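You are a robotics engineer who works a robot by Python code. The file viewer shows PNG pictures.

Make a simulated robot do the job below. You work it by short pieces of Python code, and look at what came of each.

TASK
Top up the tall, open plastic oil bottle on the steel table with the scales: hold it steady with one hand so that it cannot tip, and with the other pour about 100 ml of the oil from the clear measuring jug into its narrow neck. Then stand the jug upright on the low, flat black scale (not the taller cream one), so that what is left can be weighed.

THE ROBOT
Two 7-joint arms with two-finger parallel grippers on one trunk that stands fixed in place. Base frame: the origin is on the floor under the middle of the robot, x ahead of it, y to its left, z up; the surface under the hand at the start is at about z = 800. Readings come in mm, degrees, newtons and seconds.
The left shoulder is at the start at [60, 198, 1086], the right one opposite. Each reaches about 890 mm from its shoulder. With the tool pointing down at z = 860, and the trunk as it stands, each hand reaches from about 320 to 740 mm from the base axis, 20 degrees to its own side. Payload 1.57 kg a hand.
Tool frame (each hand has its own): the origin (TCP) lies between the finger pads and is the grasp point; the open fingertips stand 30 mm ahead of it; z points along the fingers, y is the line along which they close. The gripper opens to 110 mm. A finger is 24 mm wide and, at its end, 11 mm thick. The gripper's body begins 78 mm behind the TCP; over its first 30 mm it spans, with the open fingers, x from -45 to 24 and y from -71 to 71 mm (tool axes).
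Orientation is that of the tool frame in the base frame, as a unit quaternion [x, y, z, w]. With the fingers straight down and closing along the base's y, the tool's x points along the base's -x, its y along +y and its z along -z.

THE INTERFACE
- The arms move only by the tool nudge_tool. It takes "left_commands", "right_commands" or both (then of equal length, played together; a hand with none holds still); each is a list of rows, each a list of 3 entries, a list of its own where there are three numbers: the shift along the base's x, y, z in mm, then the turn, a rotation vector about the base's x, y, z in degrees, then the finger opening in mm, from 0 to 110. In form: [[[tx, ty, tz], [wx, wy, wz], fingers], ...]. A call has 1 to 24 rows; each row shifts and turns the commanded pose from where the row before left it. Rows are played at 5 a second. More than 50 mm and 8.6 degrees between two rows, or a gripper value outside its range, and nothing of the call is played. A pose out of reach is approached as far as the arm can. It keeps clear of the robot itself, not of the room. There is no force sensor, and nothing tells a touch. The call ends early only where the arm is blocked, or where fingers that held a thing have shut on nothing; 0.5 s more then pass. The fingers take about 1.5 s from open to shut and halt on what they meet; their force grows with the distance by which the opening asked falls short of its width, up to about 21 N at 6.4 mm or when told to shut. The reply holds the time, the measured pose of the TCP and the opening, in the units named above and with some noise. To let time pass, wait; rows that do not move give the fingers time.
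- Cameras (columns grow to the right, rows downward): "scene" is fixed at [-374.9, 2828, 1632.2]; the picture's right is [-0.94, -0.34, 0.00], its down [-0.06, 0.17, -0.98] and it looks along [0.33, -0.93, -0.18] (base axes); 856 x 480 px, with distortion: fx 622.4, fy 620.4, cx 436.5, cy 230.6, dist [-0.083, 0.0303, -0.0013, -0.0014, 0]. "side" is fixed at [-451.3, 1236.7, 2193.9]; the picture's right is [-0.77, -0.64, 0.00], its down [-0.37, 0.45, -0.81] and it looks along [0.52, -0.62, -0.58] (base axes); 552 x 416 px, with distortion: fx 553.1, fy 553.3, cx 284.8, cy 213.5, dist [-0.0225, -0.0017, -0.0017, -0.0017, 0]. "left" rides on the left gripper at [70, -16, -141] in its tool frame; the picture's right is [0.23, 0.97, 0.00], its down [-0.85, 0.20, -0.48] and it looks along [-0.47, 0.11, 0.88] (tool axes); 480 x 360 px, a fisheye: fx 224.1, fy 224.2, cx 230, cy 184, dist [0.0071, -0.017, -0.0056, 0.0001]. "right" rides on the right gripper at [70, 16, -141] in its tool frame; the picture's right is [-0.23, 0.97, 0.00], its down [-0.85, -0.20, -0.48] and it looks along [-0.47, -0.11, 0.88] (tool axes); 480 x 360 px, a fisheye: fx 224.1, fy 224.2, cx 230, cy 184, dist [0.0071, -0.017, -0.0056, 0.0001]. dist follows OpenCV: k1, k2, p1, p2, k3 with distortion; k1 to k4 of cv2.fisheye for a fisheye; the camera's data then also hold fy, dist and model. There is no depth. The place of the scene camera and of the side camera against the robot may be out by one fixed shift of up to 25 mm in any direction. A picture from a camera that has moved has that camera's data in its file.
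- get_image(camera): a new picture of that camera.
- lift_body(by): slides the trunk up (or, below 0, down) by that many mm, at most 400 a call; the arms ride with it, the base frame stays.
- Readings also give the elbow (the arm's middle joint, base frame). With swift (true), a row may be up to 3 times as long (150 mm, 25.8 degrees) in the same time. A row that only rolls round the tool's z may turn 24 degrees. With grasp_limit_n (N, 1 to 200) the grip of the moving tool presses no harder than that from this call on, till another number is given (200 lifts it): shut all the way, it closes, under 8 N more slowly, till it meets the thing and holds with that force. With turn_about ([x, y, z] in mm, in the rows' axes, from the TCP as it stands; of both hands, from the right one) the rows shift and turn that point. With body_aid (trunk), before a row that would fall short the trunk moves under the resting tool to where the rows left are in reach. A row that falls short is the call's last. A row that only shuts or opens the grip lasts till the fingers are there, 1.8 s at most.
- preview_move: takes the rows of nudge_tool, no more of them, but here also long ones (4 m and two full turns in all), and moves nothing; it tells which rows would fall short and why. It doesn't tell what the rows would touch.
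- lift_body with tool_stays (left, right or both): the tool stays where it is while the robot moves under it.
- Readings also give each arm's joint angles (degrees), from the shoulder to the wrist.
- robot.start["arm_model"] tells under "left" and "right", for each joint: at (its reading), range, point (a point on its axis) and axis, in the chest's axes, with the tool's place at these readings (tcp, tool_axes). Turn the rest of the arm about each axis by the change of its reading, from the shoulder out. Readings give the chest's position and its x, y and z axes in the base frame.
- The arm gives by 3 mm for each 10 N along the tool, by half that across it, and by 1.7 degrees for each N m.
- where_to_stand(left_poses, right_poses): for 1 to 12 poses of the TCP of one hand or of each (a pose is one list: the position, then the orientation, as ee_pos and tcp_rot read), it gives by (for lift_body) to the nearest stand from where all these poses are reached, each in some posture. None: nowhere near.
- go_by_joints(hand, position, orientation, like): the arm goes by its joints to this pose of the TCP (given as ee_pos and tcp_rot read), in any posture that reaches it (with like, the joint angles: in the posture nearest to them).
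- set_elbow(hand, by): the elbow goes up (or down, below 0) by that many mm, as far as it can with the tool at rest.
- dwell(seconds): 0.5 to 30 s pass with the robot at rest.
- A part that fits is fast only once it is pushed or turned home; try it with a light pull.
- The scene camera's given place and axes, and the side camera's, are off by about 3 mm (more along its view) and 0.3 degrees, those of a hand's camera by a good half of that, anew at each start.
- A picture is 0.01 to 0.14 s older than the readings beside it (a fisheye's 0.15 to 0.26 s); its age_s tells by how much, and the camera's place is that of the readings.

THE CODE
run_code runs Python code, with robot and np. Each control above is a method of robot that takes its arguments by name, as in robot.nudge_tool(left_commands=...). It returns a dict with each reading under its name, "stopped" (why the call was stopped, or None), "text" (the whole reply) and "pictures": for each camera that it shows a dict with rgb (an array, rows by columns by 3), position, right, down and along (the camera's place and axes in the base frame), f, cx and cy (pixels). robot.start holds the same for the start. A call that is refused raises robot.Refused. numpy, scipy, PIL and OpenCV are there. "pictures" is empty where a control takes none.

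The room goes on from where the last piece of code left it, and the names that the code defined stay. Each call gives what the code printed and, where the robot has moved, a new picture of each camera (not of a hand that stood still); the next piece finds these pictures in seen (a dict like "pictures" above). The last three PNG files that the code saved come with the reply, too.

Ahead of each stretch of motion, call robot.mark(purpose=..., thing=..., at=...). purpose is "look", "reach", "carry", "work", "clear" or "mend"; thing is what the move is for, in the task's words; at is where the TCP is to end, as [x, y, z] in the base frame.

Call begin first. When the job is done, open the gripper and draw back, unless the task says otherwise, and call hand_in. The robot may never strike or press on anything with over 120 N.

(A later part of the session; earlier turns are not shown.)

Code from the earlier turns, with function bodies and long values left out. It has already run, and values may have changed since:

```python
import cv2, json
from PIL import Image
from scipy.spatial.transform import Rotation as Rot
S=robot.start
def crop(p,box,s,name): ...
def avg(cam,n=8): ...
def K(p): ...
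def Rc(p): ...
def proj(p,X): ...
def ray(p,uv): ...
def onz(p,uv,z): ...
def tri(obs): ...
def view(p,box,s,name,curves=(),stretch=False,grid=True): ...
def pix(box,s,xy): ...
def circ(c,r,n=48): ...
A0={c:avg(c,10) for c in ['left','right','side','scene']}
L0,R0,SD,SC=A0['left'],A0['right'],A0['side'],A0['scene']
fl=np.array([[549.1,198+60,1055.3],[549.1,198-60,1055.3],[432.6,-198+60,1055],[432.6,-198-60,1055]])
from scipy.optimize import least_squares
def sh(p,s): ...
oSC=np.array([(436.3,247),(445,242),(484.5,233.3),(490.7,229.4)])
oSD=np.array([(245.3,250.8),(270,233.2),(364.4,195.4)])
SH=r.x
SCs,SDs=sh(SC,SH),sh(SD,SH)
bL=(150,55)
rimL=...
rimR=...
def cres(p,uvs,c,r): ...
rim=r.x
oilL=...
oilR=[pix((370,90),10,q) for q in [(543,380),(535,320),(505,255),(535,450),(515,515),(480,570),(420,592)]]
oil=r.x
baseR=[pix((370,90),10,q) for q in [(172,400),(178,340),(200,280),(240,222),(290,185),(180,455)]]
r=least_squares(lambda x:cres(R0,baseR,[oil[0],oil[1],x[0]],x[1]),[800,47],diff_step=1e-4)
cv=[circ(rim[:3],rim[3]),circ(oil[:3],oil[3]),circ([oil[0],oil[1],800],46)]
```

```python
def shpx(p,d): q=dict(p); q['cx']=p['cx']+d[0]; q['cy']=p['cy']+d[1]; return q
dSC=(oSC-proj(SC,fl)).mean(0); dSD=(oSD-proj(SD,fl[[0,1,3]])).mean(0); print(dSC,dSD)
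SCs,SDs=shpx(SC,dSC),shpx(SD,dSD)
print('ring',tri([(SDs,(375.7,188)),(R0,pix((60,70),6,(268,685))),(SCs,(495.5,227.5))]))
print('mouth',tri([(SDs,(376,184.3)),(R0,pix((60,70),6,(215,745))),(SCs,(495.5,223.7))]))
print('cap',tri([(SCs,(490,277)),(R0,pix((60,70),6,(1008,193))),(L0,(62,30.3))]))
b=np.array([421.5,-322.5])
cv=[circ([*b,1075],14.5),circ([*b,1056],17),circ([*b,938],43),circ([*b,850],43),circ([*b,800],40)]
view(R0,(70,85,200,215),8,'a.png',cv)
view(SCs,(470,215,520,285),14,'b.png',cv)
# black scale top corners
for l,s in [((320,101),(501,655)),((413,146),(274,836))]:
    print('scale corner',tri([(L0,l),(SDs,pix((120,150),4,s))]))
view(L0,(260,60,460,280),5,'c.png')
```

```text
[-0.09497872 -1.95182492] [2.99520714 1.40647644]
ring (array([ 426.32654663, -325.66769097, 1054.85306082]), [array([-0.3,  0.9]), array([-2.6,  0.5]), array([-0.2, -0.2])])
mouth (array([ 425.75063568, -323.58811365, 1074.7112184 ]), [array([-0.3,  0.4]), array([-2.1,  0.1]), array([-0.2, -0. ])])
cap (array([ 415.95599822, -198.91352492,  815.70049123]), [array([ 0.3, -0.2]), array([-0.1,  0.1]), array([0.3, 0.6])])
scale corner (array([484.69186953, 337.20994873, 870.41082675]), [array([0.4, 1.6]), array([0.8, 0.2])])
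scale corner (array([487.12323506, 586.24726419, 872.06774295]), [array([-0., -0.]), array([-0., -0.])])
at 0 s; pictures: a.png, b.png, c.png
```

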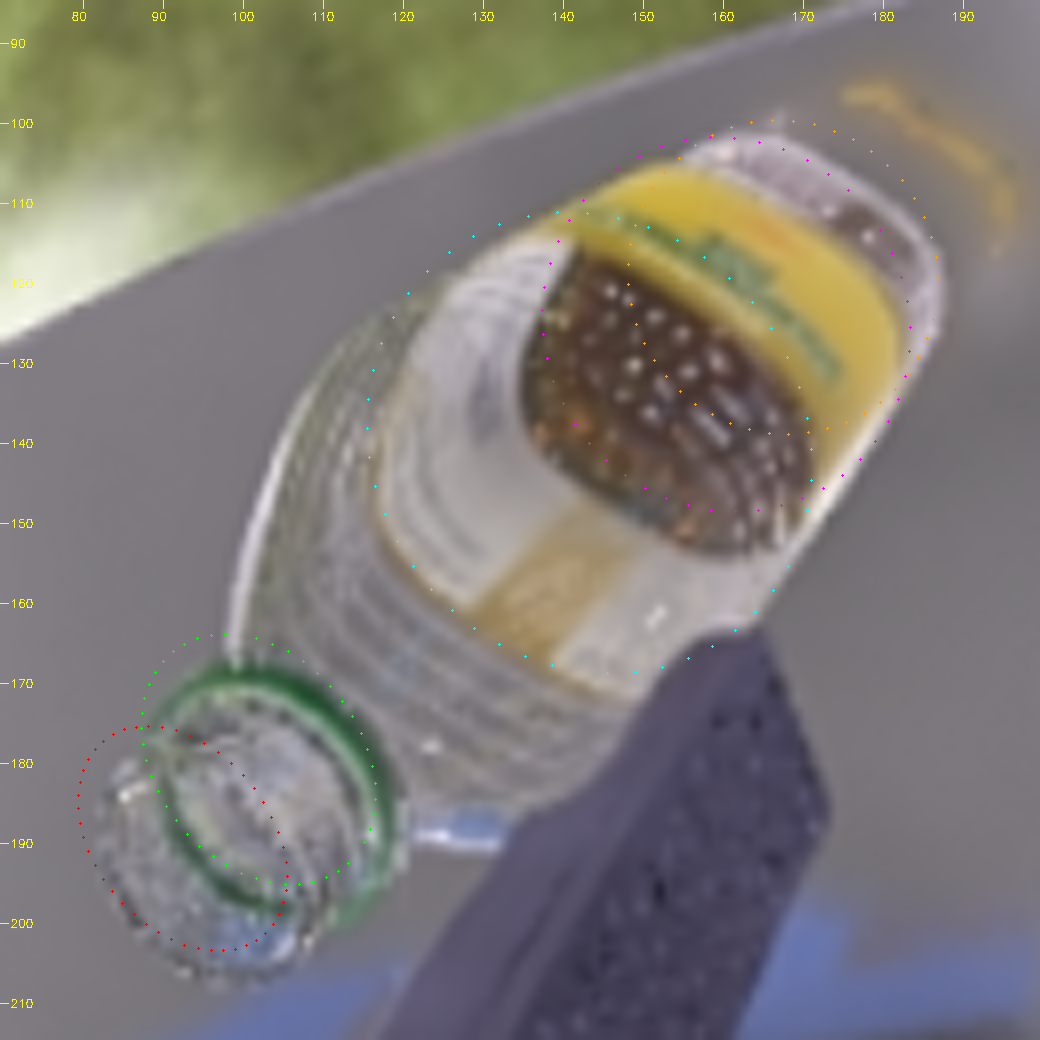

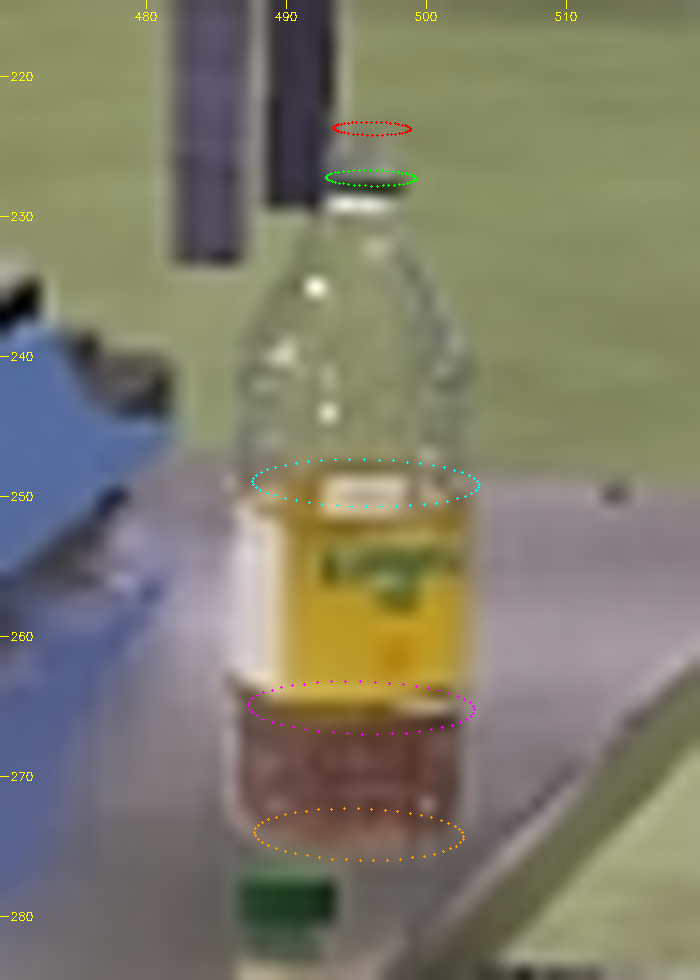

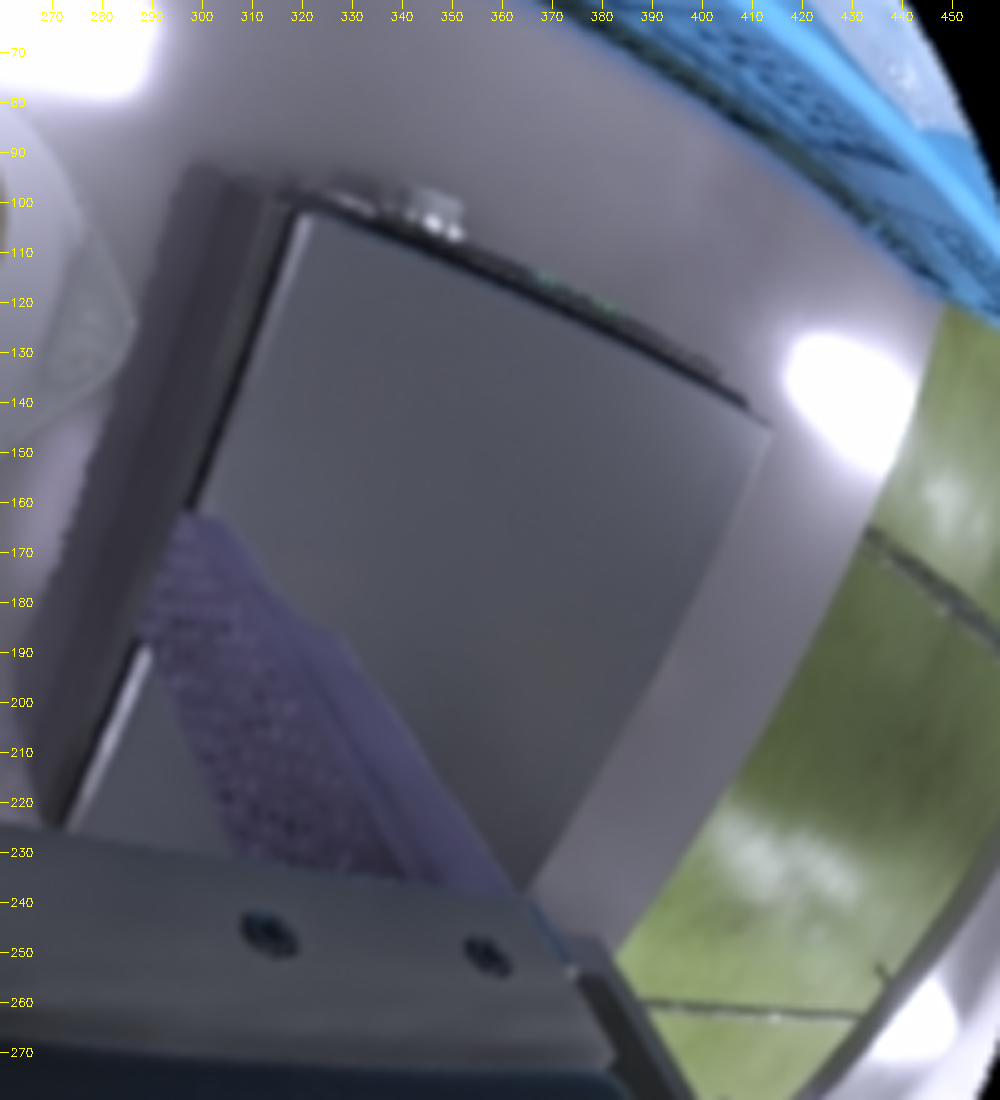

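```python
def ortho(p,z,xr,yr,s,name=None,st=20):
    xs=np.arange(xr[1],xr[0],-1/s); ys=np.arange(yr[1],yr[0],-1/s)
    X,Y=np.meshgrid(xs,ys,indexing='ij'); uv=proj(p,np.stack([X.ravel(),Y.ravel(),np.full(X.size,z)],1)).astype(np.float32)
    a=cv2.remap(p['rgb'],uv[:,0].reshape(X.shape),uv[:,1].reshape(X.shape),cv2.INTER_CUBIC).copy()
    for x in range((xr[0]//st+1)*st,xr[1],st):
        v=int((xr[1]-x)*s); cv2.putText(a,str(x),(2,v+4),0,0.4,(255,255,0),1)
        for y in range((yr[0]//st+1)*st,yr[1],st):
            u=int((yr[1]-y)*s); cv2.circle(a,(u,v),1,(255,0,0),-1); cv2.putText(a,str(y),(u-14,12),0,0.4,(255,255,0),1)
    if name: Image.fromarray(a).save(name)
    return a
Image.fromarray(np.hstack([ortho(R0,z,(360,490),(-390,-260),5) for z in (932,850)])).save('a.png')
ortho(R0,800,(250,750),(-750,250),1.2,'b.png',50)
ortho(SDs,871,(300,950),(-100,750),1.2,'c.png',50)
for q in [(501,655),(274,836),(55,664),(281,512)]: print(onz(SDs,pix((120,150),4,q),871))
print('handle')
for q in [(87,385),(118,440),(112,303),(300,470),(310,345),(135,410),(160,330)]: print(onz(L0,pix(bL,8,q),932).round(1))
for q in [(243,264),(260,300)]: print(onz(L0,pix(bL,8,q),855).round(1))
print('spout',onz(L0,pix(bL,8,(1097,570)),944))
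```

```text
[486.9249459  338.56913101 871.        ]
[487.74800171 585.68072371 871.        ]
[759.57302533 581.649662   871.        ]
[757.16431983 337.31980092 871.        ]
handle
[535.5 101.1 932. ]
[544.  107.9 932. ]
[521.  103.2 932. ]
[543.6 139.7 932. ]
[522.4 137.5 932. ]
[538.4 110.1 932. ]
[524.3 112.1 932. ]
[519.6 108.6 855. ]
[526.5 113.6 855. ]
spout [527.06633153 270.29639356 944.        ]
at 0 s; pictures: a.png, b.png, c.png
```

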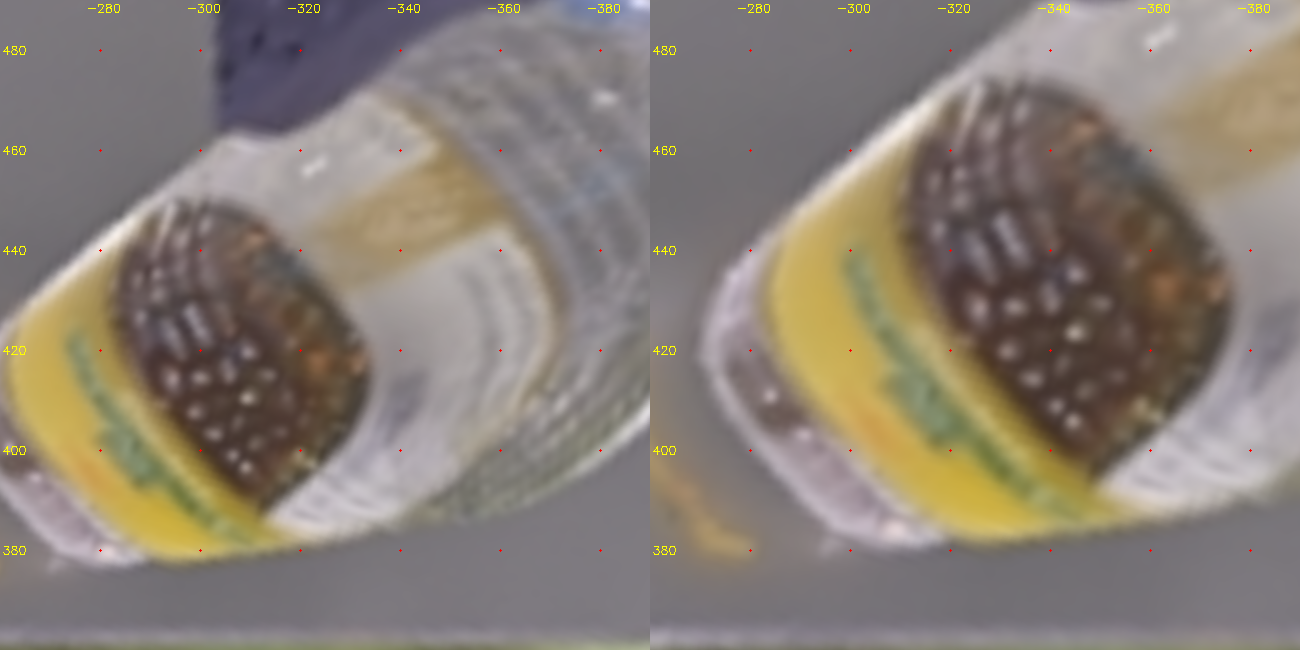

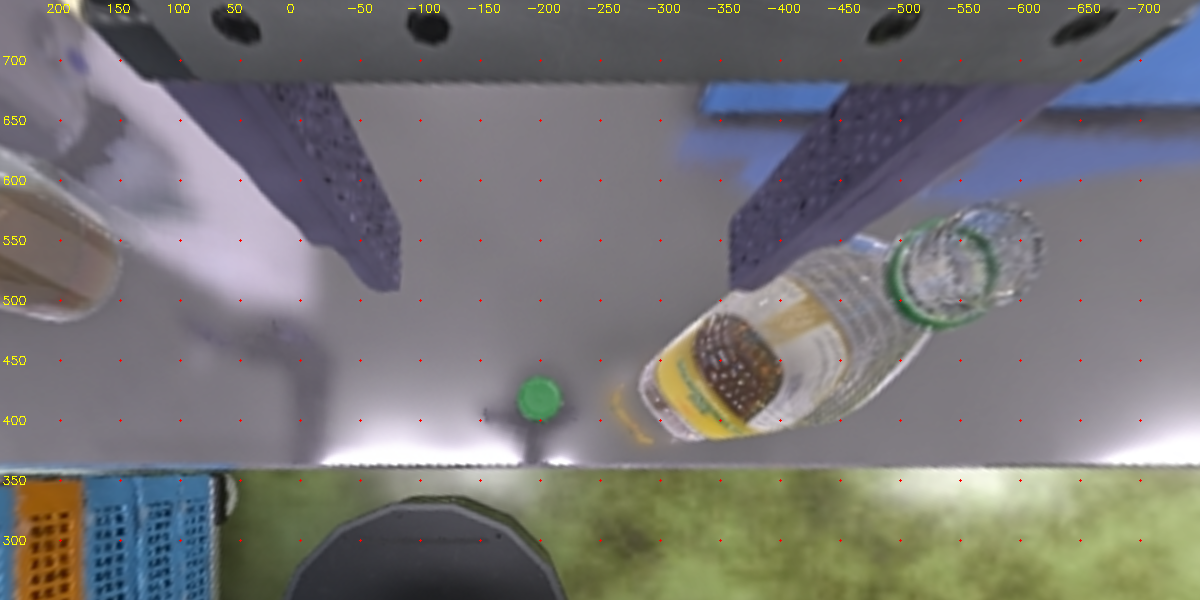

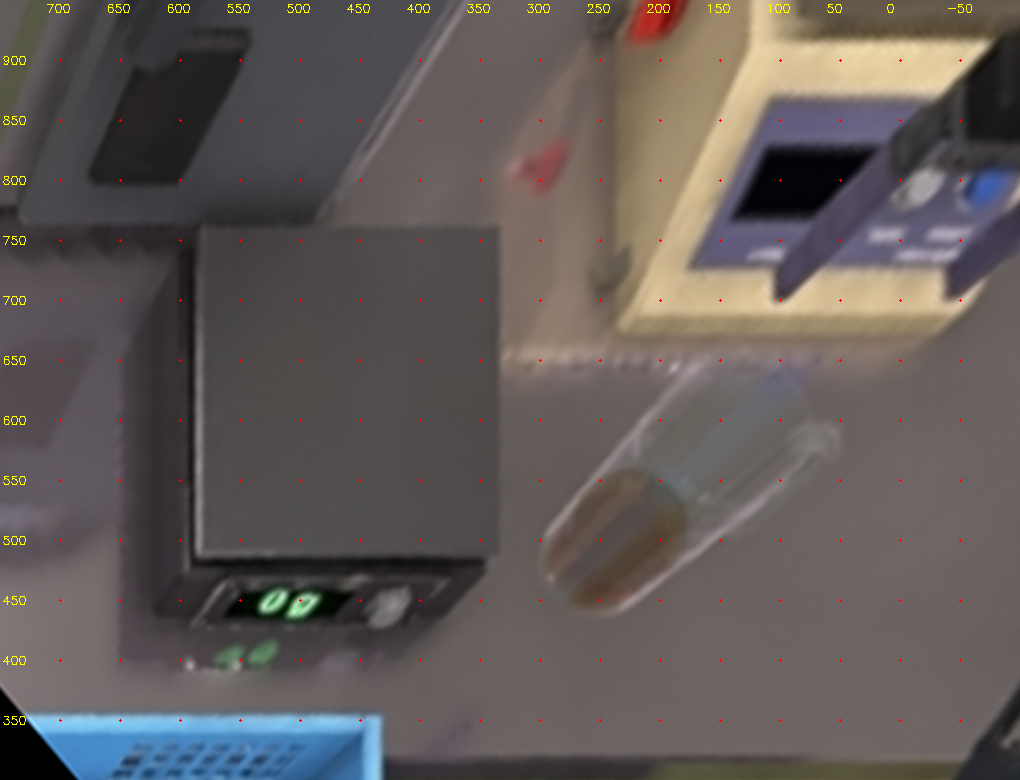

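```python
pts=np.array([(385,98),(440,140),(500,205),(550,265),(565,320),(547,385),(480,458),(115,290),(135,370),(190,450),(260,520),(125,245),(330,535)])
XY=np.stack([490-pts[:,1]/5,-260-pts[:,0]/5],1)
def se(x):
    d=XY-x[:2]; c,s=np.cos(x[2]),np.sin(x[2]); u=d@[c,s]; v=d@[-s,c]
    return ((np.abs(u/x[3])**x[5]+np.abs(v/x[4])**x[5])**(1/x[5])-1)*40
r=least_squares(se,[427,-326,0.75,42,42,3]); print(r.x,np.degrees(r.x[2]),r.fun.round(1))
AM=S['arm_model']
def fk(h,q,chest=np.array([0.3,0.5,1084.5])):
    m=AM[h]; R=np.eye(3); t=np.zeros(3); pts=[]
    for i in range(7):
        p=np.array(m['point'][i]); a=np.array(m['axis'][i]); a=a/np.linalg.norm(a)
        pts.append(R@p+t+chest)
        Ri=Rot.from_rotvec(a*np.radians(q[i]-m['at'][i])).as_matrix()
        t=t+R@(p-Ri@p); R=R@Ri
    return R@np.array(m['tcp'])+t+chest, R@np.array(m['tool_axes']).T, np.array(pts)
def ik(h,p,R,q0,chest=np.array([0.3,0.5,1084.5]),w=0.01):
    rg=np.array(AM[h]['range']); q0=np.clip(np.array(q0,float),rg[:,0]+.1,rg[:,1]-.1)
    def f(q):
        P_,R_,_=fk(h,q,chest); return np.r_[P_-p,Rot.from_matrix(R_@R.T).as_rotvec()*300,(q-q0)*w]
    r=least_squares(f,q0,bounds=(rg[:,0],rg[:,1])); return r.x,np.linalg.norm(r.fun[:6])
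def Rz(a): return Rot.from_euler('z',a,degrees=True).as_matrix()
def Ry(a): return Rot.from_euler('y',a,degrees=True).as_matrix()
def Rside(az,pitch,camup=True):
    z=Rz(az)@Ry(pitch)@[1,0,0]; x=Rz(az)@Ry(pitch)@[0,0,1 if camup else -1]; return np.stack([x,np.cross(z,x),z],1)
np.set_printoptions(suppress=True,precision=2,linewidth=160)
rng=np.random.default_rng(0)
for az,pt in [(42,0),(42,-10),(42,15),(-48,0),(0,0),(-48,-10)]:
    print('az',az,pt); n=0
    for i in range(12):
        rg=np.array(AM['right']['range']); q0=AM['right']['at'] if i==0 else rng.uniform(rg[:,0],rg[:,1])*0.8
        q,e=ik('right',np.array([427,-326,955]),Rside(az,pt),q0)
        if e<1 or i==0: print('  ',i,q.round(0),round(e,1),'elbow',fk('right',q)[2][3].round(0))
```

```text
[ 427.00966034 -327.45655362    0.70421481   40.33331714   39.49581047
    3.09496059] 40.34853620357937 [-0.1 -0.8 -0.4  0.8  0.5  0.1 -0.  -0.4 -0.5  0.4  0.6  0.5 -1. ]
az 42 0
   0 [ 64.  28.   5. 123.  74.  81.  14.] 0.0 elbow [ 139. -433. 1270.]
   1 [ 64.  28.   5. 123.  74.  81.  14.] 0.0 elbow [ 139. -433. 1270.]
   2 [ 117.   57.   68.  123. -146.  -47. -140.] 0.0 elbow [ -33. -488. 1144.]
   3 [  90.   33.   34.  123. -116.  -69. -161.] 0.0 elbow [  78. -462. 1246.]
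   4 [-56. -84. -97. 123.  -9.  41.  77.] 0.0 elbow [ -84. -465. 1017.]
   5 [ 121.   69.   76.  123. -164.  -42. -124.] 0.0 elbow [ -63. -483. 1088.]
   6 [ -60.  -64. -107.  123. -156.  -44. -131.] 0.0 elbow [ -52. -486. 1112.]
   7 [  64.   28.    5.  123. -106.  -81. -166.] 0.0 elbow [ 139. -433. 1270.]
   8 [ -63.  -58. -112.  123. -147.  -47. -139.] 0.0 elbow [ -35. -488. 1141.]
   9 [  64.   28.    5.  123. -106.  -81. -166.] 0.0 elbow [ 139. -433. 1270.]
   11 [ 68.  29.  10. 123.  73.  79.  14.] 0.0 elbow [ 130. -438. 1267.]
az 42 -10
   0 [ 80.  38.  22. 120.  69.  81.  12.] 0.0 elbow [ 110. -472. 1219.]
   1 [122.  83.  76. 120.   9.  46.  57.] 0.0 elbow [ -72. -470. 1014.]
   4 [ 80.  38.  22. 120.  69.  81.  12.] 0.0 elbow [ 110. -472. 1219.]
   5 [  80.   38.   22.  120. -111.  -81. -168.] 0.0 elbow [ 110. -472. 1219.]
   6 [ 96.  45.  40. 120.  60.  71.  17.] 0.0 elbow [  58. -489. 1190.]
   7 [ -73.  -54. -127.  120. -130.  -62. -156.] 0.0 elbow [  12. -497. 1152.]
   9 [ 80.  38.  22. 120.  69.  81.  12.] 0.0 elbow [ 110. -472. 1219.]
   10 [  94.   44.   39.  120. -119.  -72. -163.] 0.0 elbow [  63. -488. 1193.]
   11 [ 107.   54.   54.  120. -131.  -61. -155.] 0.0 elbow [  10. -497. 1150.]
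az 42 15
   0 [ 45.  17. -12. 127.  73.  72.  21.] 0.0 elbow [ 140. -383. 1320.]
   1 [118. 115. 108. 127. 112. -65. -49.] 0.0 elbow [ -45. -406.  880.]
   2 [117. 118. 110. 127. 110. -68. -48.] 0.0 elbow [ -38. -399.  869.]
   4 [101.  25.  50. 127.  58.  55.  30.] 0.0 elbow [  56. -433. 1287.]
   5 [ 33.  18. -25. 127.  76.  75.  20.] 0.0 elbow [ 157. -372. 1321.]
   6 [ -57.  -54. -100.  127. -164.  -36. -116.] 0.0 elbow [ -47. -476. 1171.]
   7 [117. 118. 110. 127. 110. -68. -48.] 0.0 elbow [ -38. -399.  869.]
   8 [ -57.  -54. -100.  127. -164.  -36. -116.] 0.0 elbow [ -47. -476. 1171.]
   9 [-56. -81. -87. 127. -33.  40. 105.] 0.0 elbow [ -83. -469. 1037.]
   10 [  62.   17.    6.  127. -110.  -68. -157.] 0.0 elbow [ 120. -396. 1315.]
   11 [ 84.  19.  30. 127.  65.  62.  26.] 0.0 elbow [  90. -414. 1305.]
az -48 0
   0 [ -49.   59.  -38.  147. -111.   81.   14.] 3.4 elbow [ 259.  -63. 1280.]
az 0 0
   0 [ -61.  118.  -60.  147. -136.   81.   78.] 80.5 elbow [ 212.   60. 1009.]
az -48 -10
   0 [ -53.   75.  -41.  143. -103.   81.   22.] 0.0 elbow [ 259.   -1. 1216.]
   8 [ -53.   75.  -41.  143. -103.   81.   22.] 0.0 elbow [ 259.   -1. 1216.]
   11 [ -84.  107.  -51.  143.   95.  -40. -155.] 0.0 elbow [ 118.  106. 1076.]
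at 0 s; pictures: none, as the robot has not moved
```

```python
from scipy.interpolate import CubicSpline, PchipInterpolator
from scipy.spatial.transform import Slerp, RotationSpline
ST={k:v for k,v in S.items()}
CMD={h:(np.array(S[h+'_ee_pos'],float),Rot.from_quat(S[h+'_tcp_rot']).as_matrix()) for h in ('left','right')}
def meas(h,st=None):
    st=st or ST; return np.array(st[h+'_ee_pos'],float),Rot.from_quat(st[h+'_tcp_rot']).as_matrix()
def torows(start,poses,g):
    rows=[];p0,R0_=start; g=np.broadcast_to(g,len(poses))
    for (p,R),gi in zip(poses,g):
        rows.append([(p-p0).tolist(),np.degrees(Rot.from_matrix(R@R0_.T).as_rotvec()).tolist(),float(gi)]); p0,R0_=p,R
    return rows
def rowmax(rows): return max(np.linalg.norm(r[0]) for r in rows).round(1),max(np.linalg.norm(r[1]) for r in rows).round(1)
def ease(n,a=3,b=None):
    b=a if b is None else b
    v=np.ones(n); v=np.minimum(v,(np.arange(n)+1)/(a+1)); v=np.minimum(v,(n-np.arange(n))/(b+1)); return np.cumsum(v)/v.sum()
def box(lo,hi,st=8):
    g=np.meshgrid(*[np.linspace(l,h,max(2,int((h-l)/st)+1)) for l,h in zip(lo,hi)]); return np.stack([a.ravel() for a in g],1)
def handpts(g): return np.vstack([box((-12,g/2,-78),(12,g/2+16,30)),box((-12,-g/2-16,-78),(12,-g/2,30)),box((-45,-75,-140),(30,75,-78),12),box((30,-35,-170),(95,35,-120),12),box((-42,-42,-280),(42,42,-140),14)])
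B=np.array([427.,-326.])
def dbottle(X):
    r=np.linalg.norm(X[:,:2]-B,axis=1); zs=np.linspace(800,1075,56); rs=np.interp(zs,[800,980,1010,1048,1075],[47,47,37,17,15])
    return np.hypot(np.maximum(r[:,None]-rs,0),X[:,2:3]-zs).min()
print('max reach',np.linalg.norm(np.diff(fk('left',[0,0,0,2,0,0,0])[2][[1,5]],axis=0)))
Rg_r=Rside(40.5,-8); pg_r=np.array([*B,965])-Rg_r[:,2]*8; pp_r=pg_r-Rg_r[:,2]*105
p0,R0r=CMD['right']
sl=Slerp([0,1],Rot.from_matrix([R0r,Rg_r])); print('angle',np.degrees((Rot.from_matrix(Rg_r@R0r.T)).magnitude()))
def bez(P,t):
    P=[np.array(p,float) for p in P]
    while len(P)>1: P=[a*(1-t)+b*t for a,b in zip(P[:-1],P[1:])]
    return P[0]
posesR=[(bez([p0,(330,-180,1100),(250,-360,1060),pp_r],t),sl(min(t,1)).as_matrix()) for t in ease(24,2)]
q=np.array(AM['right']['at'])
for p,R in posesR:
    q,e=ik('right',p,R,q); print(p.round(0),q.round(0),round(e,1),'clear',dbottle(handpts(110)@R.T+p).round(0))
rowsR=torows(CMD['right'],posesR,110); print(rowmax(rowsR))
pv=robot.preview_move(right_commands=rowsR); print(pv)
```

```text
max reach 644.1202737351904
angle 153.63632104493956
[ 428. -197. 1086.] [  1.   3.  13. 106. -19.  76.  19.] 0.0 clear 39.0
[ 419. -197. 1087.] [  2.   2.  12. 107. -15.  77.  19.] 0.0 clear 40.0
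[ 405. -198. 1088.] [  4.  -1.  10. 108.  -9.  77.  18.] 0.0 clear 43.0
[ 392. -201. 1088.] [  6.  -3.   8. 110.  -4.  77.  17.] 0.0 clear 49.0
[ 380. -206. 1088.] [  8.  -5.   5. 112.   2.  77.  16.] 0.0 clear 54.0
[ 368. -212. 1086.] [ 10.  -7.   2. 114.   6.  78.  14.] 0.0 clear 49.0
[ 357. -221. 1085.] [ 12.  -8.  -1. 116.  11.  79.  12.] 0.0 clear 53.0
[ 346. -230. 1082.] [ 14.  -9.  -4. 117.  15.  80.  10.] 0.0 clear 57.0
[ 337. -241. 1079.] [ -5. -10. -27. 119.  16.  81.  12.] 0.0 clear 58.0
[ 328. -252. 1075.] [-24. -14. -50. 120.  15.  81.  15.] 0.0 clear 56.0
[ 321. -264. 1070.] [-35. -19. -63. 120.  14.  81.  18.] 0.0 clear 54.0
[ 314. -277. 1064.] [-40. -24. -71. 120.  13.  81.  21.] 0.0 clear 51.0
[ 309. -290. 1058.] [-43. -29. -78. 120.  13.  81.  24.] 0.0 clear 53.0
[ 305. -303. 1051.] [-45. -33. -83. 120.  13.  81.  27.] 0.0 clear 46.0
[ 303. -317. 1043.] [-46. -36. -88. 119.  13.  81.  29.] 0.0 clear 41.0
[ 302. -330. 1034.] [-47. -39. -93. 118.  15.  81.  30.] 0.0 clear 32.0
[ 302. -342. 1024.] [-48. -42. -97. 118.  16.  80.  31.] 0.0 clear 26.0
[ 304. -354. 1014.] [ -49.  -45. -101.  117.   18.   80.   33.] 0.0 clear 25.0
[ 308. -366. 1003.] [ -49.  -48. -105.  116.   20.   78.   35.] 0.0 clear 28.0
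[ 314. -376.  991.] [ -50.  -51. -109.  115.   22.   77.   37.] 0.0 clear 32.0
[ 321. -385.  978.] [ -51.  -54. -112.  115.   24.   74.   38.] 0.0 clear 37.0
[ 330. -393.  964.] [ -52.  -57. -114.  115.   27.   72.   39.] 0.0 clear 44.0
[ 338. -397.  954.] [ -52.  -59. -116.  115.   29.   69.   40.] 0.0 clear 48.0
[ 342. -399.  949.] [ -53.  -60. -117.  115.   30.   68.   40.] 0.0 clear 51.0
(np.float64(18.4), np.float64(7.0))
{'stopped': None, 'text': 'every row is in reach', 'every row is in reach': '', 'pictures': {}}
at 0 s; pictures: scene, side
```

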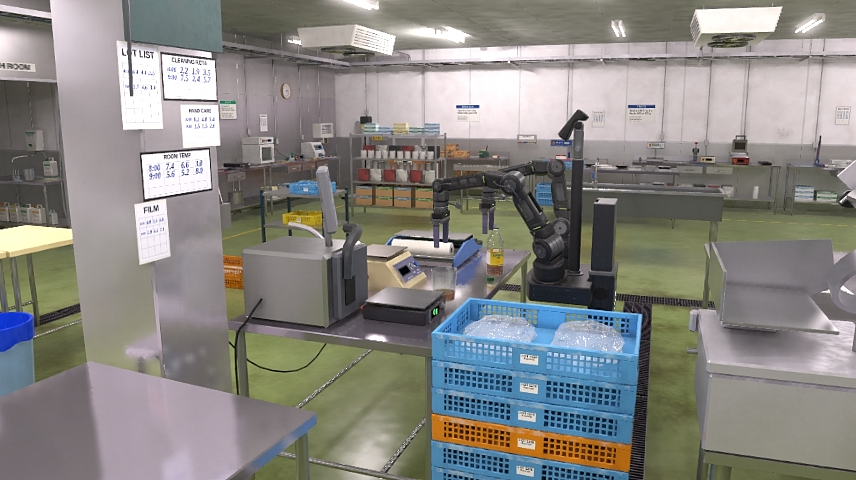

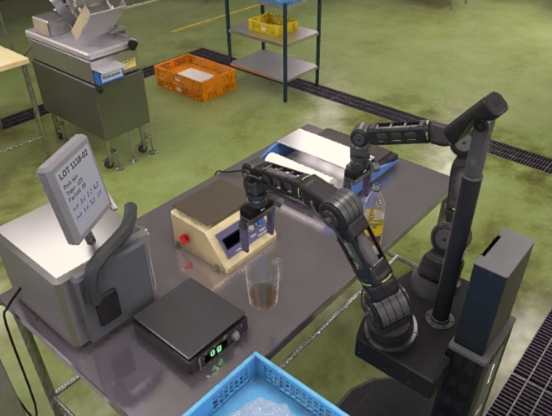

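```python
q0r=np.array(AM['right']['at'])
for pt in (0,-5,-8):
    R_=Rside(40.5,pt); pg=np.array([*B,965])-R_[:,2]*8; pp=pg-Rz(40.5)@[100,0,0]
    for p in (pg,pp):
        q,e=ik('right',p,R_,[50,25,10,115,60,70,15]); print(pt,p.round(0),q.round(0),round(e,1),fk('right',q)[2][3].round(0))
# jug model: frame origin at lip, x toward spout, z up
def jugV(th,rb=46.0,rt=56.0,H=141.5,lip=70.,head=0.):
    zs=(np.arange(600)+.5)/600*H; r=rb+(rt-rb)*zs/H; t=np.radians(th)
    # height of point = -(x-lip) sin + (z-H) cos < head
    x0=lip+((zs-H)*np.cos(t)-head)/np.sin(t); u=np.clip(x0/r,-1,1)
    return (r*r*(np.arccos(u)-u*np.sqrt(1-u*u))).sum()*H/600/1000
for th in range(54,80,2): print(th,round(jugV(th)),round(jugV(th,lip=56)))
def Rjug(az,tilt): return Rz(az)@Ry(tilt)
JT=np.diag([1.,-1,-1])  # tool axes in jug frame
lipT=np.array([164.,0,-44])
def poseL(lip,az,tilt):
    R=Rjug(az,tilt)@JT; return np.array(lip,float)-R@lipT,R
for azp in (130,145):
    q=np.array(AM['left']['at'])
    for lip,az,tl in [((530,270,1040),91,0),((530,270,944),91,0),((520,230,1080),95,5),((500,50,1130),105,25),((500,-150,1130),125,40),((470,-280,1115),azp+10,48),((430,-326,1100),azp,52),((430,-326,1085),azp,62),((430,-326,1085),azp,76)]:
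        q,e=ik('left',*poseL(lip,az,tl),q); P_=fk('left',q)[2]; print(lip,az,tl,q.round(0),round(e,1),np.linalg.norm(P_[5]-P_[1]).round(0),P_[3].round(0))
```

```text
0 [ 421. -331.  965.] [ 66.  26.   6. 125.  74.  81.  14.] 0.0 [ 129. -429. 1279.]
0 [ 345. -396.  965.] [105.  30.  34. 119.  54.  81.  24.] 0.0 [  32. -452. 1260.]
-5 [ 421. -331.  964.] [ 76.  31.  16. 123.  72.  81.  13.] 0.0 [ 115. -451. 1255.]
-5 [ 345. -396.  964.] [109.  36.  39. 117.  52.  81.  24.] 0.0 [  13. -466. 1233.]
-8 [ 421. -331.  964.] [ 80.  34.  21. 122.  70.  81.  12.] 0.0 [ 106. -463. 1239.]
-8 [ 345. -396.  964.] [111.  40.  42. 116.  50.  81.  25.] 0.0 [   2. -473. 1216.]
54 351 500
56 306 457
58 264 413
60 224 371
62 187 329
64 152 289
66 120 251
68 92 214
70 66 180
72 44 147
74 26 117
76 12 89
78 3 64
(530, 270, 1040) 91 0 [-21.  30.  -6.  90. -17.  67. -66.] 0.0 507.0 [ 234.  224. 1340.]
(530, 270, 944) 91 0 [-19.  38.  -8.  95. -19.  53. -65.] 0.0 487.0 [ 265.  215. 1316.]
(520, 230, 1080) 95 5 [-24.  30.  -4.  83. -13.  73. -61.] 0.0 530.0 [ 228.  218. 1344.]
(500, 50, 1130) 105 25 [-32.  36.   2.  64.  -1.  72. -42.] 0.0 584.0 [ 237.  171. 1337.]
(500, -150, 1130) 125 40 [-45.  58.  -3.  33.  -3.  64. -14.] 0.0 637.0 [ 257.   59. 1278.]
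(470, -280, 1115) 140 48 [-55.  74.  -8.  13. -14.  61.  11.] 9.4 647.0 [ 239.  -15. 1218.]
(430, -326, 1100) 130 52 [-59.  80.  -5.   4. -11.  61.   6.] 0.0 645.0 [ 223.  -41. 1191.]
(430, -326, 1085) 130 62 [-59.  81.  -8.   2. -10.  56.   7.] 41.2 644.0 [ 222.  -44. 1186.]
(430, -326, 1085) 130 76 [-60.  80. -14.   2.  -7.  49.  10.] 97.5 644.0 [ 219.  -43. 1193.]
(530, 270, 1040) 91 0 [-21.  30.  -6.  90. -17.  67. -66.] 0.0 507.0 [ 234.  224. 1340.]
(530, 270, 944) 91 0 [-19.  38.  -8.  95. -19.  53. -65.] 0.0 487.0 [ 265.  215. 1316.]
(520, 230, 1080) 95 5 [-24.  30.  -4.  83. -13.  73. -61.] 0.0 530.0 [ 228.  218. 1344.]
(500, 50, 1130) 105 25 [-32.  36.   2.  64.  -1.  72. -42.] 0.0 584.0 [ 237.  171. 1337.]
(500, -150, 1130) 125 40 [-45.  58.  -3.  33.  -3.  64. -14.] 0.0 637.0 [ 257.   59. 1278.]
(470, -280, 1115) 155 48 [-56.  74. -15.  13. -18.  64.  27.] 11.6 647.0 [ 236.  -18. 1218.]
(430, -326, 1100) 145 52 [-61.  76. -13.  13. -18.  60.  24.] 1.1 647.0 [ 214.  -37. 1212.]
(430, -326, 1085) 145 62 [-62.  82. -17.   2. -18.  60.  26.] 35.8 644.0 [ 215.  -50. 1183.]
(430, -326, 1085) 145 76 [-65.  83. -29.   2. -18.  55.  35.] 86.2 644.0 [ 204.  -55. 1187.]
at 0 s; pictures: none, as the robot has not moved
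```

```python
CH=np.array([0.3,0.5,1084.5+50])
for pt in (0,-5,-8):
    R_=Rside(40.5,pt); pg=np.array([*B,965])-R_[:,2]*8; pp=pg-Rz(40.5)@[90,0,0]
    for p in (pg,pp):
      for q0 in ([50,25,10,115,60,70,15],[110,70,70,115,20,50,45]):
        q,e=ik('right',p,R_,q0,CH); print(pt,p.round(0),q.round(0),round(e,1),fk('right',q,CH)[2][3].round(0))
for azp in (128,):
    for lip,az,tl in [((530,270,1040),91,0),((530,270,944),91,0),((520,230,1040),95,5),((520,50,1080),105,25),((510,-150,1095),120,42),((480,-260,1095),azp,50),((440,-315,1093),azp,53),((430,-326,1088),azp,55),((430,-326,1085),azp,62),((430,-326,1085),azp,72)]:
        q,e=ik('left',*poseL(lip,az,tl),[-40,40,-10,70,-5,60,-20],CH); P_=fk('left',q,CH)[2]; print(lip,az,tl,q.round(0),round(e,1),np.linalg.norm(P_[5]-P_[1]).round(0),P_[3].round(0))
def P7(p,R): return [*map(float,p),*map(float,Rot.from_matrix(R).as_quat())]
print(robot.where_to_stand(left_poses=[P7(*poseL((440,-315,1093),128,50)),P7(*poseL((530,270,944),91,0)),P7(*poseL((620,530,1015),80,0))],right_poses=[P7(pg_r,Rg_r)])['text'])
```

```text
0 [ 421. -331.  965.] [ 66.  35.   5. 121.  73.  80.   9.] 0.0 [ 144. -454. 1287.]
0 [ 421. -331.  965.] [119.  68.  68. 121.  22.  44.  45.] 0.0 [ -54. -487. 1137.]
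0 [ 352. -390.  965.] [ 93.  37.  21. 116.  56.  81.  17.] 0.0 [  62. -474. 1276.]
0 [ 352. -390.  965.] [128.  64.  67. 116.  19.  59.  47.] 0.0 [ -91. -468. 1166.]
-5 [ 421. -331.  964.] [ 73.  40.  12. 119.  71.  81.   8.] 0.0 [ 131. -471. 1263.]
-5 [ 421. -331.  964.] [119.  73.  66. 119.  22.  47.  43.] 0.0 [ -55. -485. 1111.]
-5 [ 353. -390.  964.] [ 99.  43.  28. 114.  53.  81.  18.] 0.0 [  40. -486. 1249.]
-5 [ 353. -390.  964.] [127.  68.  66. 114.  20.  62.  45.] 0.0 [ -92. -469. 1142.]
-8 [ 421. -331.  964.] [ 77.  43.  16. 117.  69.  81.   8.] 0.0 [ 121. -480. 1246.]
-8 [ 421. -331.  964.] [118.  76.  66. 117.  22.  49.  42.] 0.0 [ -55. -484. 1097.]
-8 [ 353. -390.  964.] [102.  46.  32. 112.  51.  81.  19.] 0.0 [  27. -491. 1231.]
-8 [ 353. -390.  964.] [127.  71.  65. 112.  20.  63.  44.] 0.0 [ -92. -469. 1128.]
(530, 270, 1040) 91 0 [-22.  34. -10.  93. -16.  59. -66.] 0.0 494.0 [ 247.  214. 1381.]
(530, 270, 944) 91 0 [-18.  43.  -9.  96. -19.  47. -65.] 0.0 483.0 [ 284.  206. 1347.]
(520, 230, 1040) 95 5 [-23.  34.  -8.  91. -12.  59. -62.] 0.0 502.0 [ 247.  208. 1381.]
(520, 50, 1080) 105 25 [-29.  40.  -0.  74.   1.  59. -48.] 0.0 558.0 [ 256.  169. 1372.]
(510, -150, 1095) 120 42 [-42.  52.  -1.  56.   1.  45. -23.] 0.0 601.0 [ 256.   88. 1346.]
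(480, -260, 1095) 128 50 [-54.  59.  -9.  49.  -3.  37.  -4.] 0.0 615.0 [ 230.   31. 1331.]
(440, -315, 1093) 128 53 [-61.  62. -12.  48.  -4.  34.   4.] 0.0 616.0 [ 205.    4. 1327.]
(430, -326, 1088) 128 55 [-64.  61. -14.  53.  -4.  29.   5.] 0.0 609.0 [ 193.    4. 1334.]
(430, -326, 1085) 128 62 [-68.  54. -19.  67.   1.  15.   4.] 0.0 576.0 [ 170.   20. 1363.]
(430, -326, 1085) 128 72 [-72.  47. -22.  82.  12.  -3.  -7.] 0.0 532.0 [ 148.   43. 1388.]
by: None
at 0 s; pictures: scene, side
```

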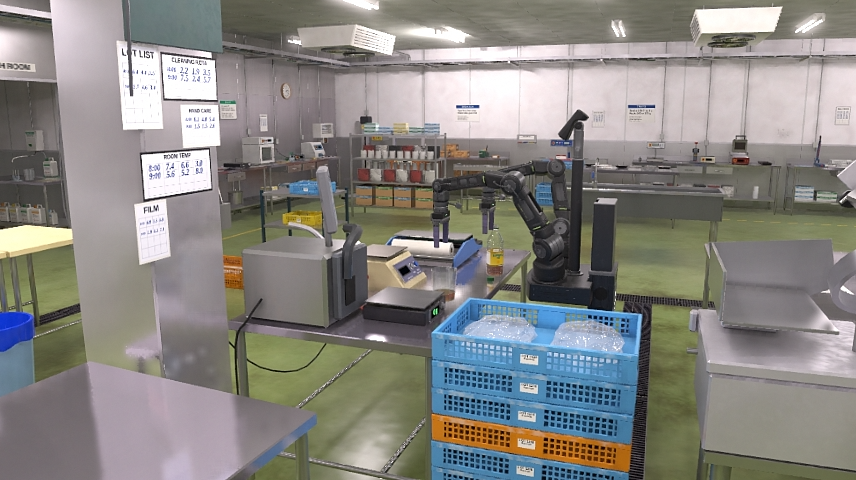

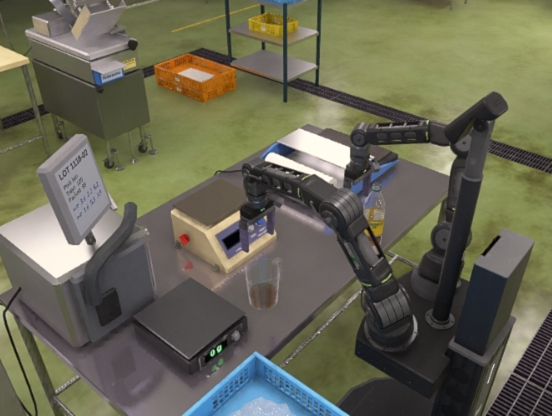

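```python
for a in [((440,-315,1093),128,50),((440,-315,1093),128,53),((430,-326,1088),128,55),((430,-326,1085),128,58),((430,-326,1085),128,62),((430,-326,1085),128,72),((430,-326,1085),140,55),((430,-326,1085),140,72),((480,-260,1095),128,50),((530,270,944),91,0),((620,530,1015),80,0),((600,530,1015),70,0)]:
    print(a,robot.where_to_stand(left_poses=[P7(*poseL(*a))])['text'])
print('right',robot.where_to_stand(right_poses=[P7(pg_r,Rg_r)])['text'])
print('both',robot.where_to_stand(left_poses=[P7(*poseL((430,-326,1088),128,55))],right_poses=[P7(pg_r,Rg_r)])['text'])
```

```text
((440, -315, 1093), 128, 50) by: None
((440, -315, 1093), 128, 53) by: None
((430, -326, 1088), 128, 55) by: None
((430, -326, 1085), 128, 58) by: None
((430, -326, 1085), 128, 62) by: None
((430, -326, 1085), 128, 72) by: None
((430, -326, 1085), 140, 55) by: None
((430, -326, 1085), 140, 72) by: None
((480, -260, 1095), 128, 50) by: None
((530, 270, 944), 91, 0) by: 0.0
((620, 530, 1015), 80, 0) by: 0.0
((600, 530, 1015), 70, 0) by: 0.0
right by: 0.0
both by: None
at 0 s; pictures: scene, side
```

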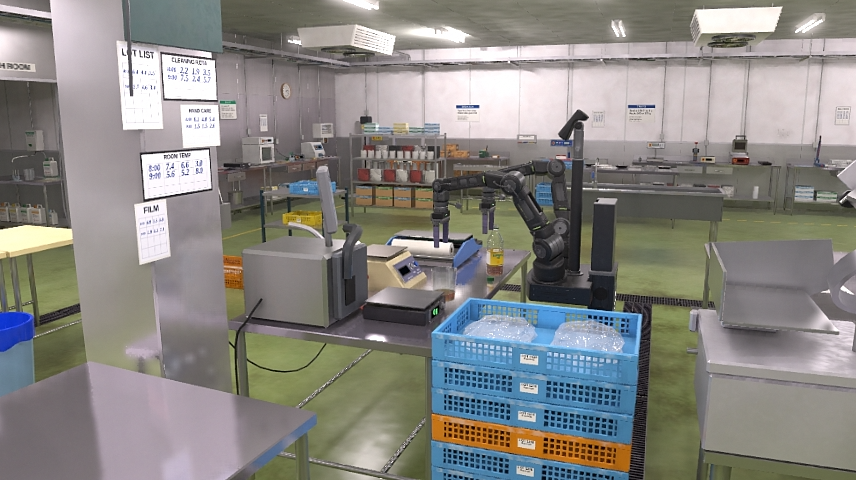

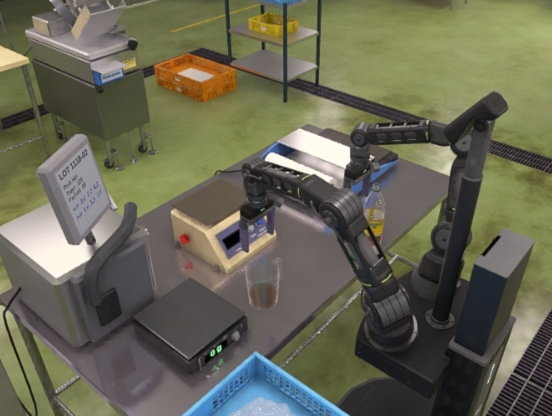

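```python
pr=[posesR[i] for i in (5,11,17,23)]+[(pg_r,Rg_r)]
pl=[poseL((530,270,1040),91,0)]*4+[poseL(*a) for a in [((530,270,944),91,0),((520,230,1040),95,5),((520,50,1080),105,25),((510,-150,1095),120,42),((480,-260,1095),128,50),((440,-315,1093),128,53),((430,-326,1088),128,55),((430,-326,1085),128,62),((430,-326,1085),128,72)]]
pr=pr+[pr[-1]]*(len(pl)-len(pr))
print(robot.preview_move(left_commands=torows(CMD['left'],pl,60),right_commands=torows(CMD['right'],pr,110))['text'])
```

```text
every row is in reach
at 0 s; pictures: scene, side
```

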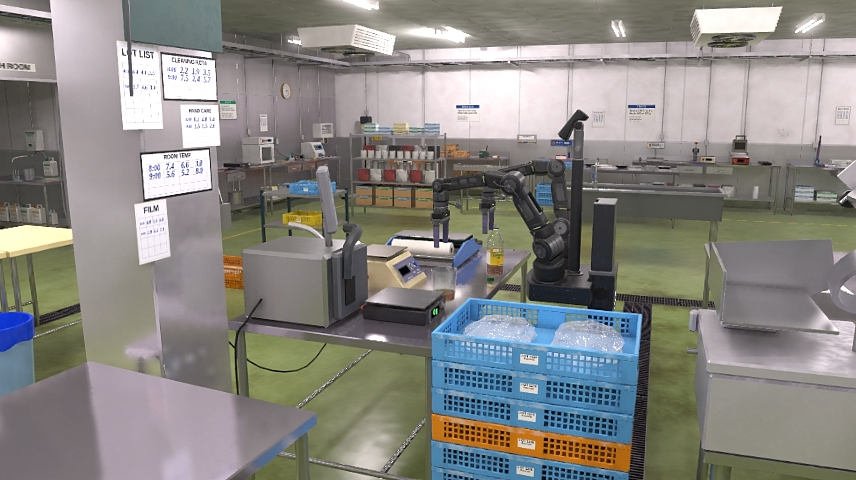

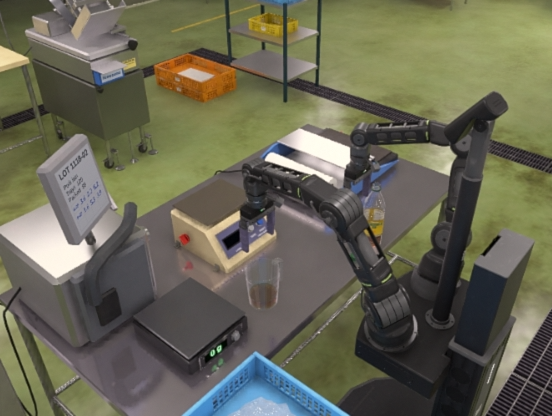

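```python
def show(st):
    print('t',st['clock'],'stopped',st['stopped'],'chest',st['chest position'])
    for h in ('left','right'): print(h,st[h+'_ee_pos'],st[h+'_tcp_rot'],'open',st[h+'_opening'],'q',st[h+'_joint angles'],'elbow',st[h+'_elbow'])
robot.mark(purpose='reach',thing='oil bottle and measuring jug',at=[432.6,-198,1130])
ST=robot.lift_body(by=45); show(ST)
CMD={h:meas(h) for h in ('left','right')}
CH=np.array(ST['chest position'])
ortho(L0,944,(450,620),(80,290),5,'a.png',10*2)
Rg_r=Rside(40.5,-7); pg_r=np.array([*B,969])-Rz(40.5)@[12,0,0]; pp_r=pg_r-Rz(40.5)@[85,0,0]
q0r=np.array(ST['right_joint angles'])
qe,e=ik('right',pp_r,Rg_r,[112,55,48,113,38,72,30],CH); print(qe,e)
def cost(d):
    qm=(q0r+qe)/2+d; c=[];Ps=[]
    for t in np.linspace(0.1,0.95,10):
        q=bez([q0r,qm,qe],t); p,R,_=fk('right',q,CH); Ps.append(p)
        c+= [max(0,42-dbottle(HP@R.T+p)),max(0,q[5]-75)]
    return np.r_[c,d*0.3]
HP=handpts(110)[::3]
r=least_squares(cost,np.zeros(7),diff_step=None,x_scale=5,max_nfev=30); qm=(q0r+qe)/2+r.x; print(r.x)
for t in np.linspace(0,1,11):
    q=bez([q0r,qm,qe],t); p,R,_=fk('right',q,CH); print(p.round(0),R[:,2],q.round(0),dbottle(handpts(110)@R.T+p).round(0))
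```

```text
t 1.2 stopped None chest [1.5, 0.4, 1130.1]
left [549.7, 197.8, 1129.3] [0.0, 1.0, 0.0, -0.001] open 109.9 q [-27.5, 26.0, -25.1, 78.2, -9.4, 79.8, 6.4] elbow [212.0, 231.7, 1398.0]
right [432.6, -198.6, 1129.3] [0.0, 1.0, 0.001, -0.001] open 110.1 q [0.7, 3.3, 13.9, 106.2, -20.9, 76.4, 19.2] elbow [111.2, -299.6, 1419.9]
[116.04  52.69  49.37 113.89  40.14  71.62  28.29] 0.0001926908403863043
[-2.96 -4.54  2.55 -8.41  5.13  0.03  2.58]
[ 431. -197. 1131.] [ 0. -0. -1.] [  1.   3.  14. 106. -21.  76.  19.] 50.0
[ 428. -203. 1097.] [-0.11  0.14 -0.98] [ 12.   7.  18. 105. -14.  76.  21.] 38.0
[ 423. -210. 1066.] [-0.19  0.3  -0.93] [ 23.  12.  22. 105.  -7.  75.  22.] 24.0
[ 417. -218. 1038.] [-0.23  0.47 -0.85] [ 34.  16.  26. 105.  -0.  75.  23.] 1.0
[ 411. -228. 1015.] [-0.21  0.64 -0.74] [ 45.  21.  29. 105.   6.  75.  24.] 0.0
[ 406. -241.  997.] [-0.14  0.78 -0.61] [ 57.  26.  33. 106.  12.  74.  25.] 0.0
[ 401. -259.  983.] [-0.    0.89 -0.45] [ 68.  31.  36. 107.  18.  74.  26.] 0.0
[ 395. -282.  974.] [ 0.17  0.94 -0.3 ] [ 80.  36.  40. 108.  24.  73.  27.] 0.0
[ 387. -312.  969.] [ 0.37  0.92 -0.15] [ 92.  41.  43. 110.  30.  73.  27.] 0.0
[ 374. -348.  967.] [ 0.58  0.82 -0.  ] [104.  47.  46. 112.  35.  72.  28.] 0.0
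[ 353. -389.  969.] [0.75 0.64 0.12] [116.  53.  49. 114.  40.  72.  28.] 39.0
at 1 s; pictures: scene, right, left, side, a.png
```

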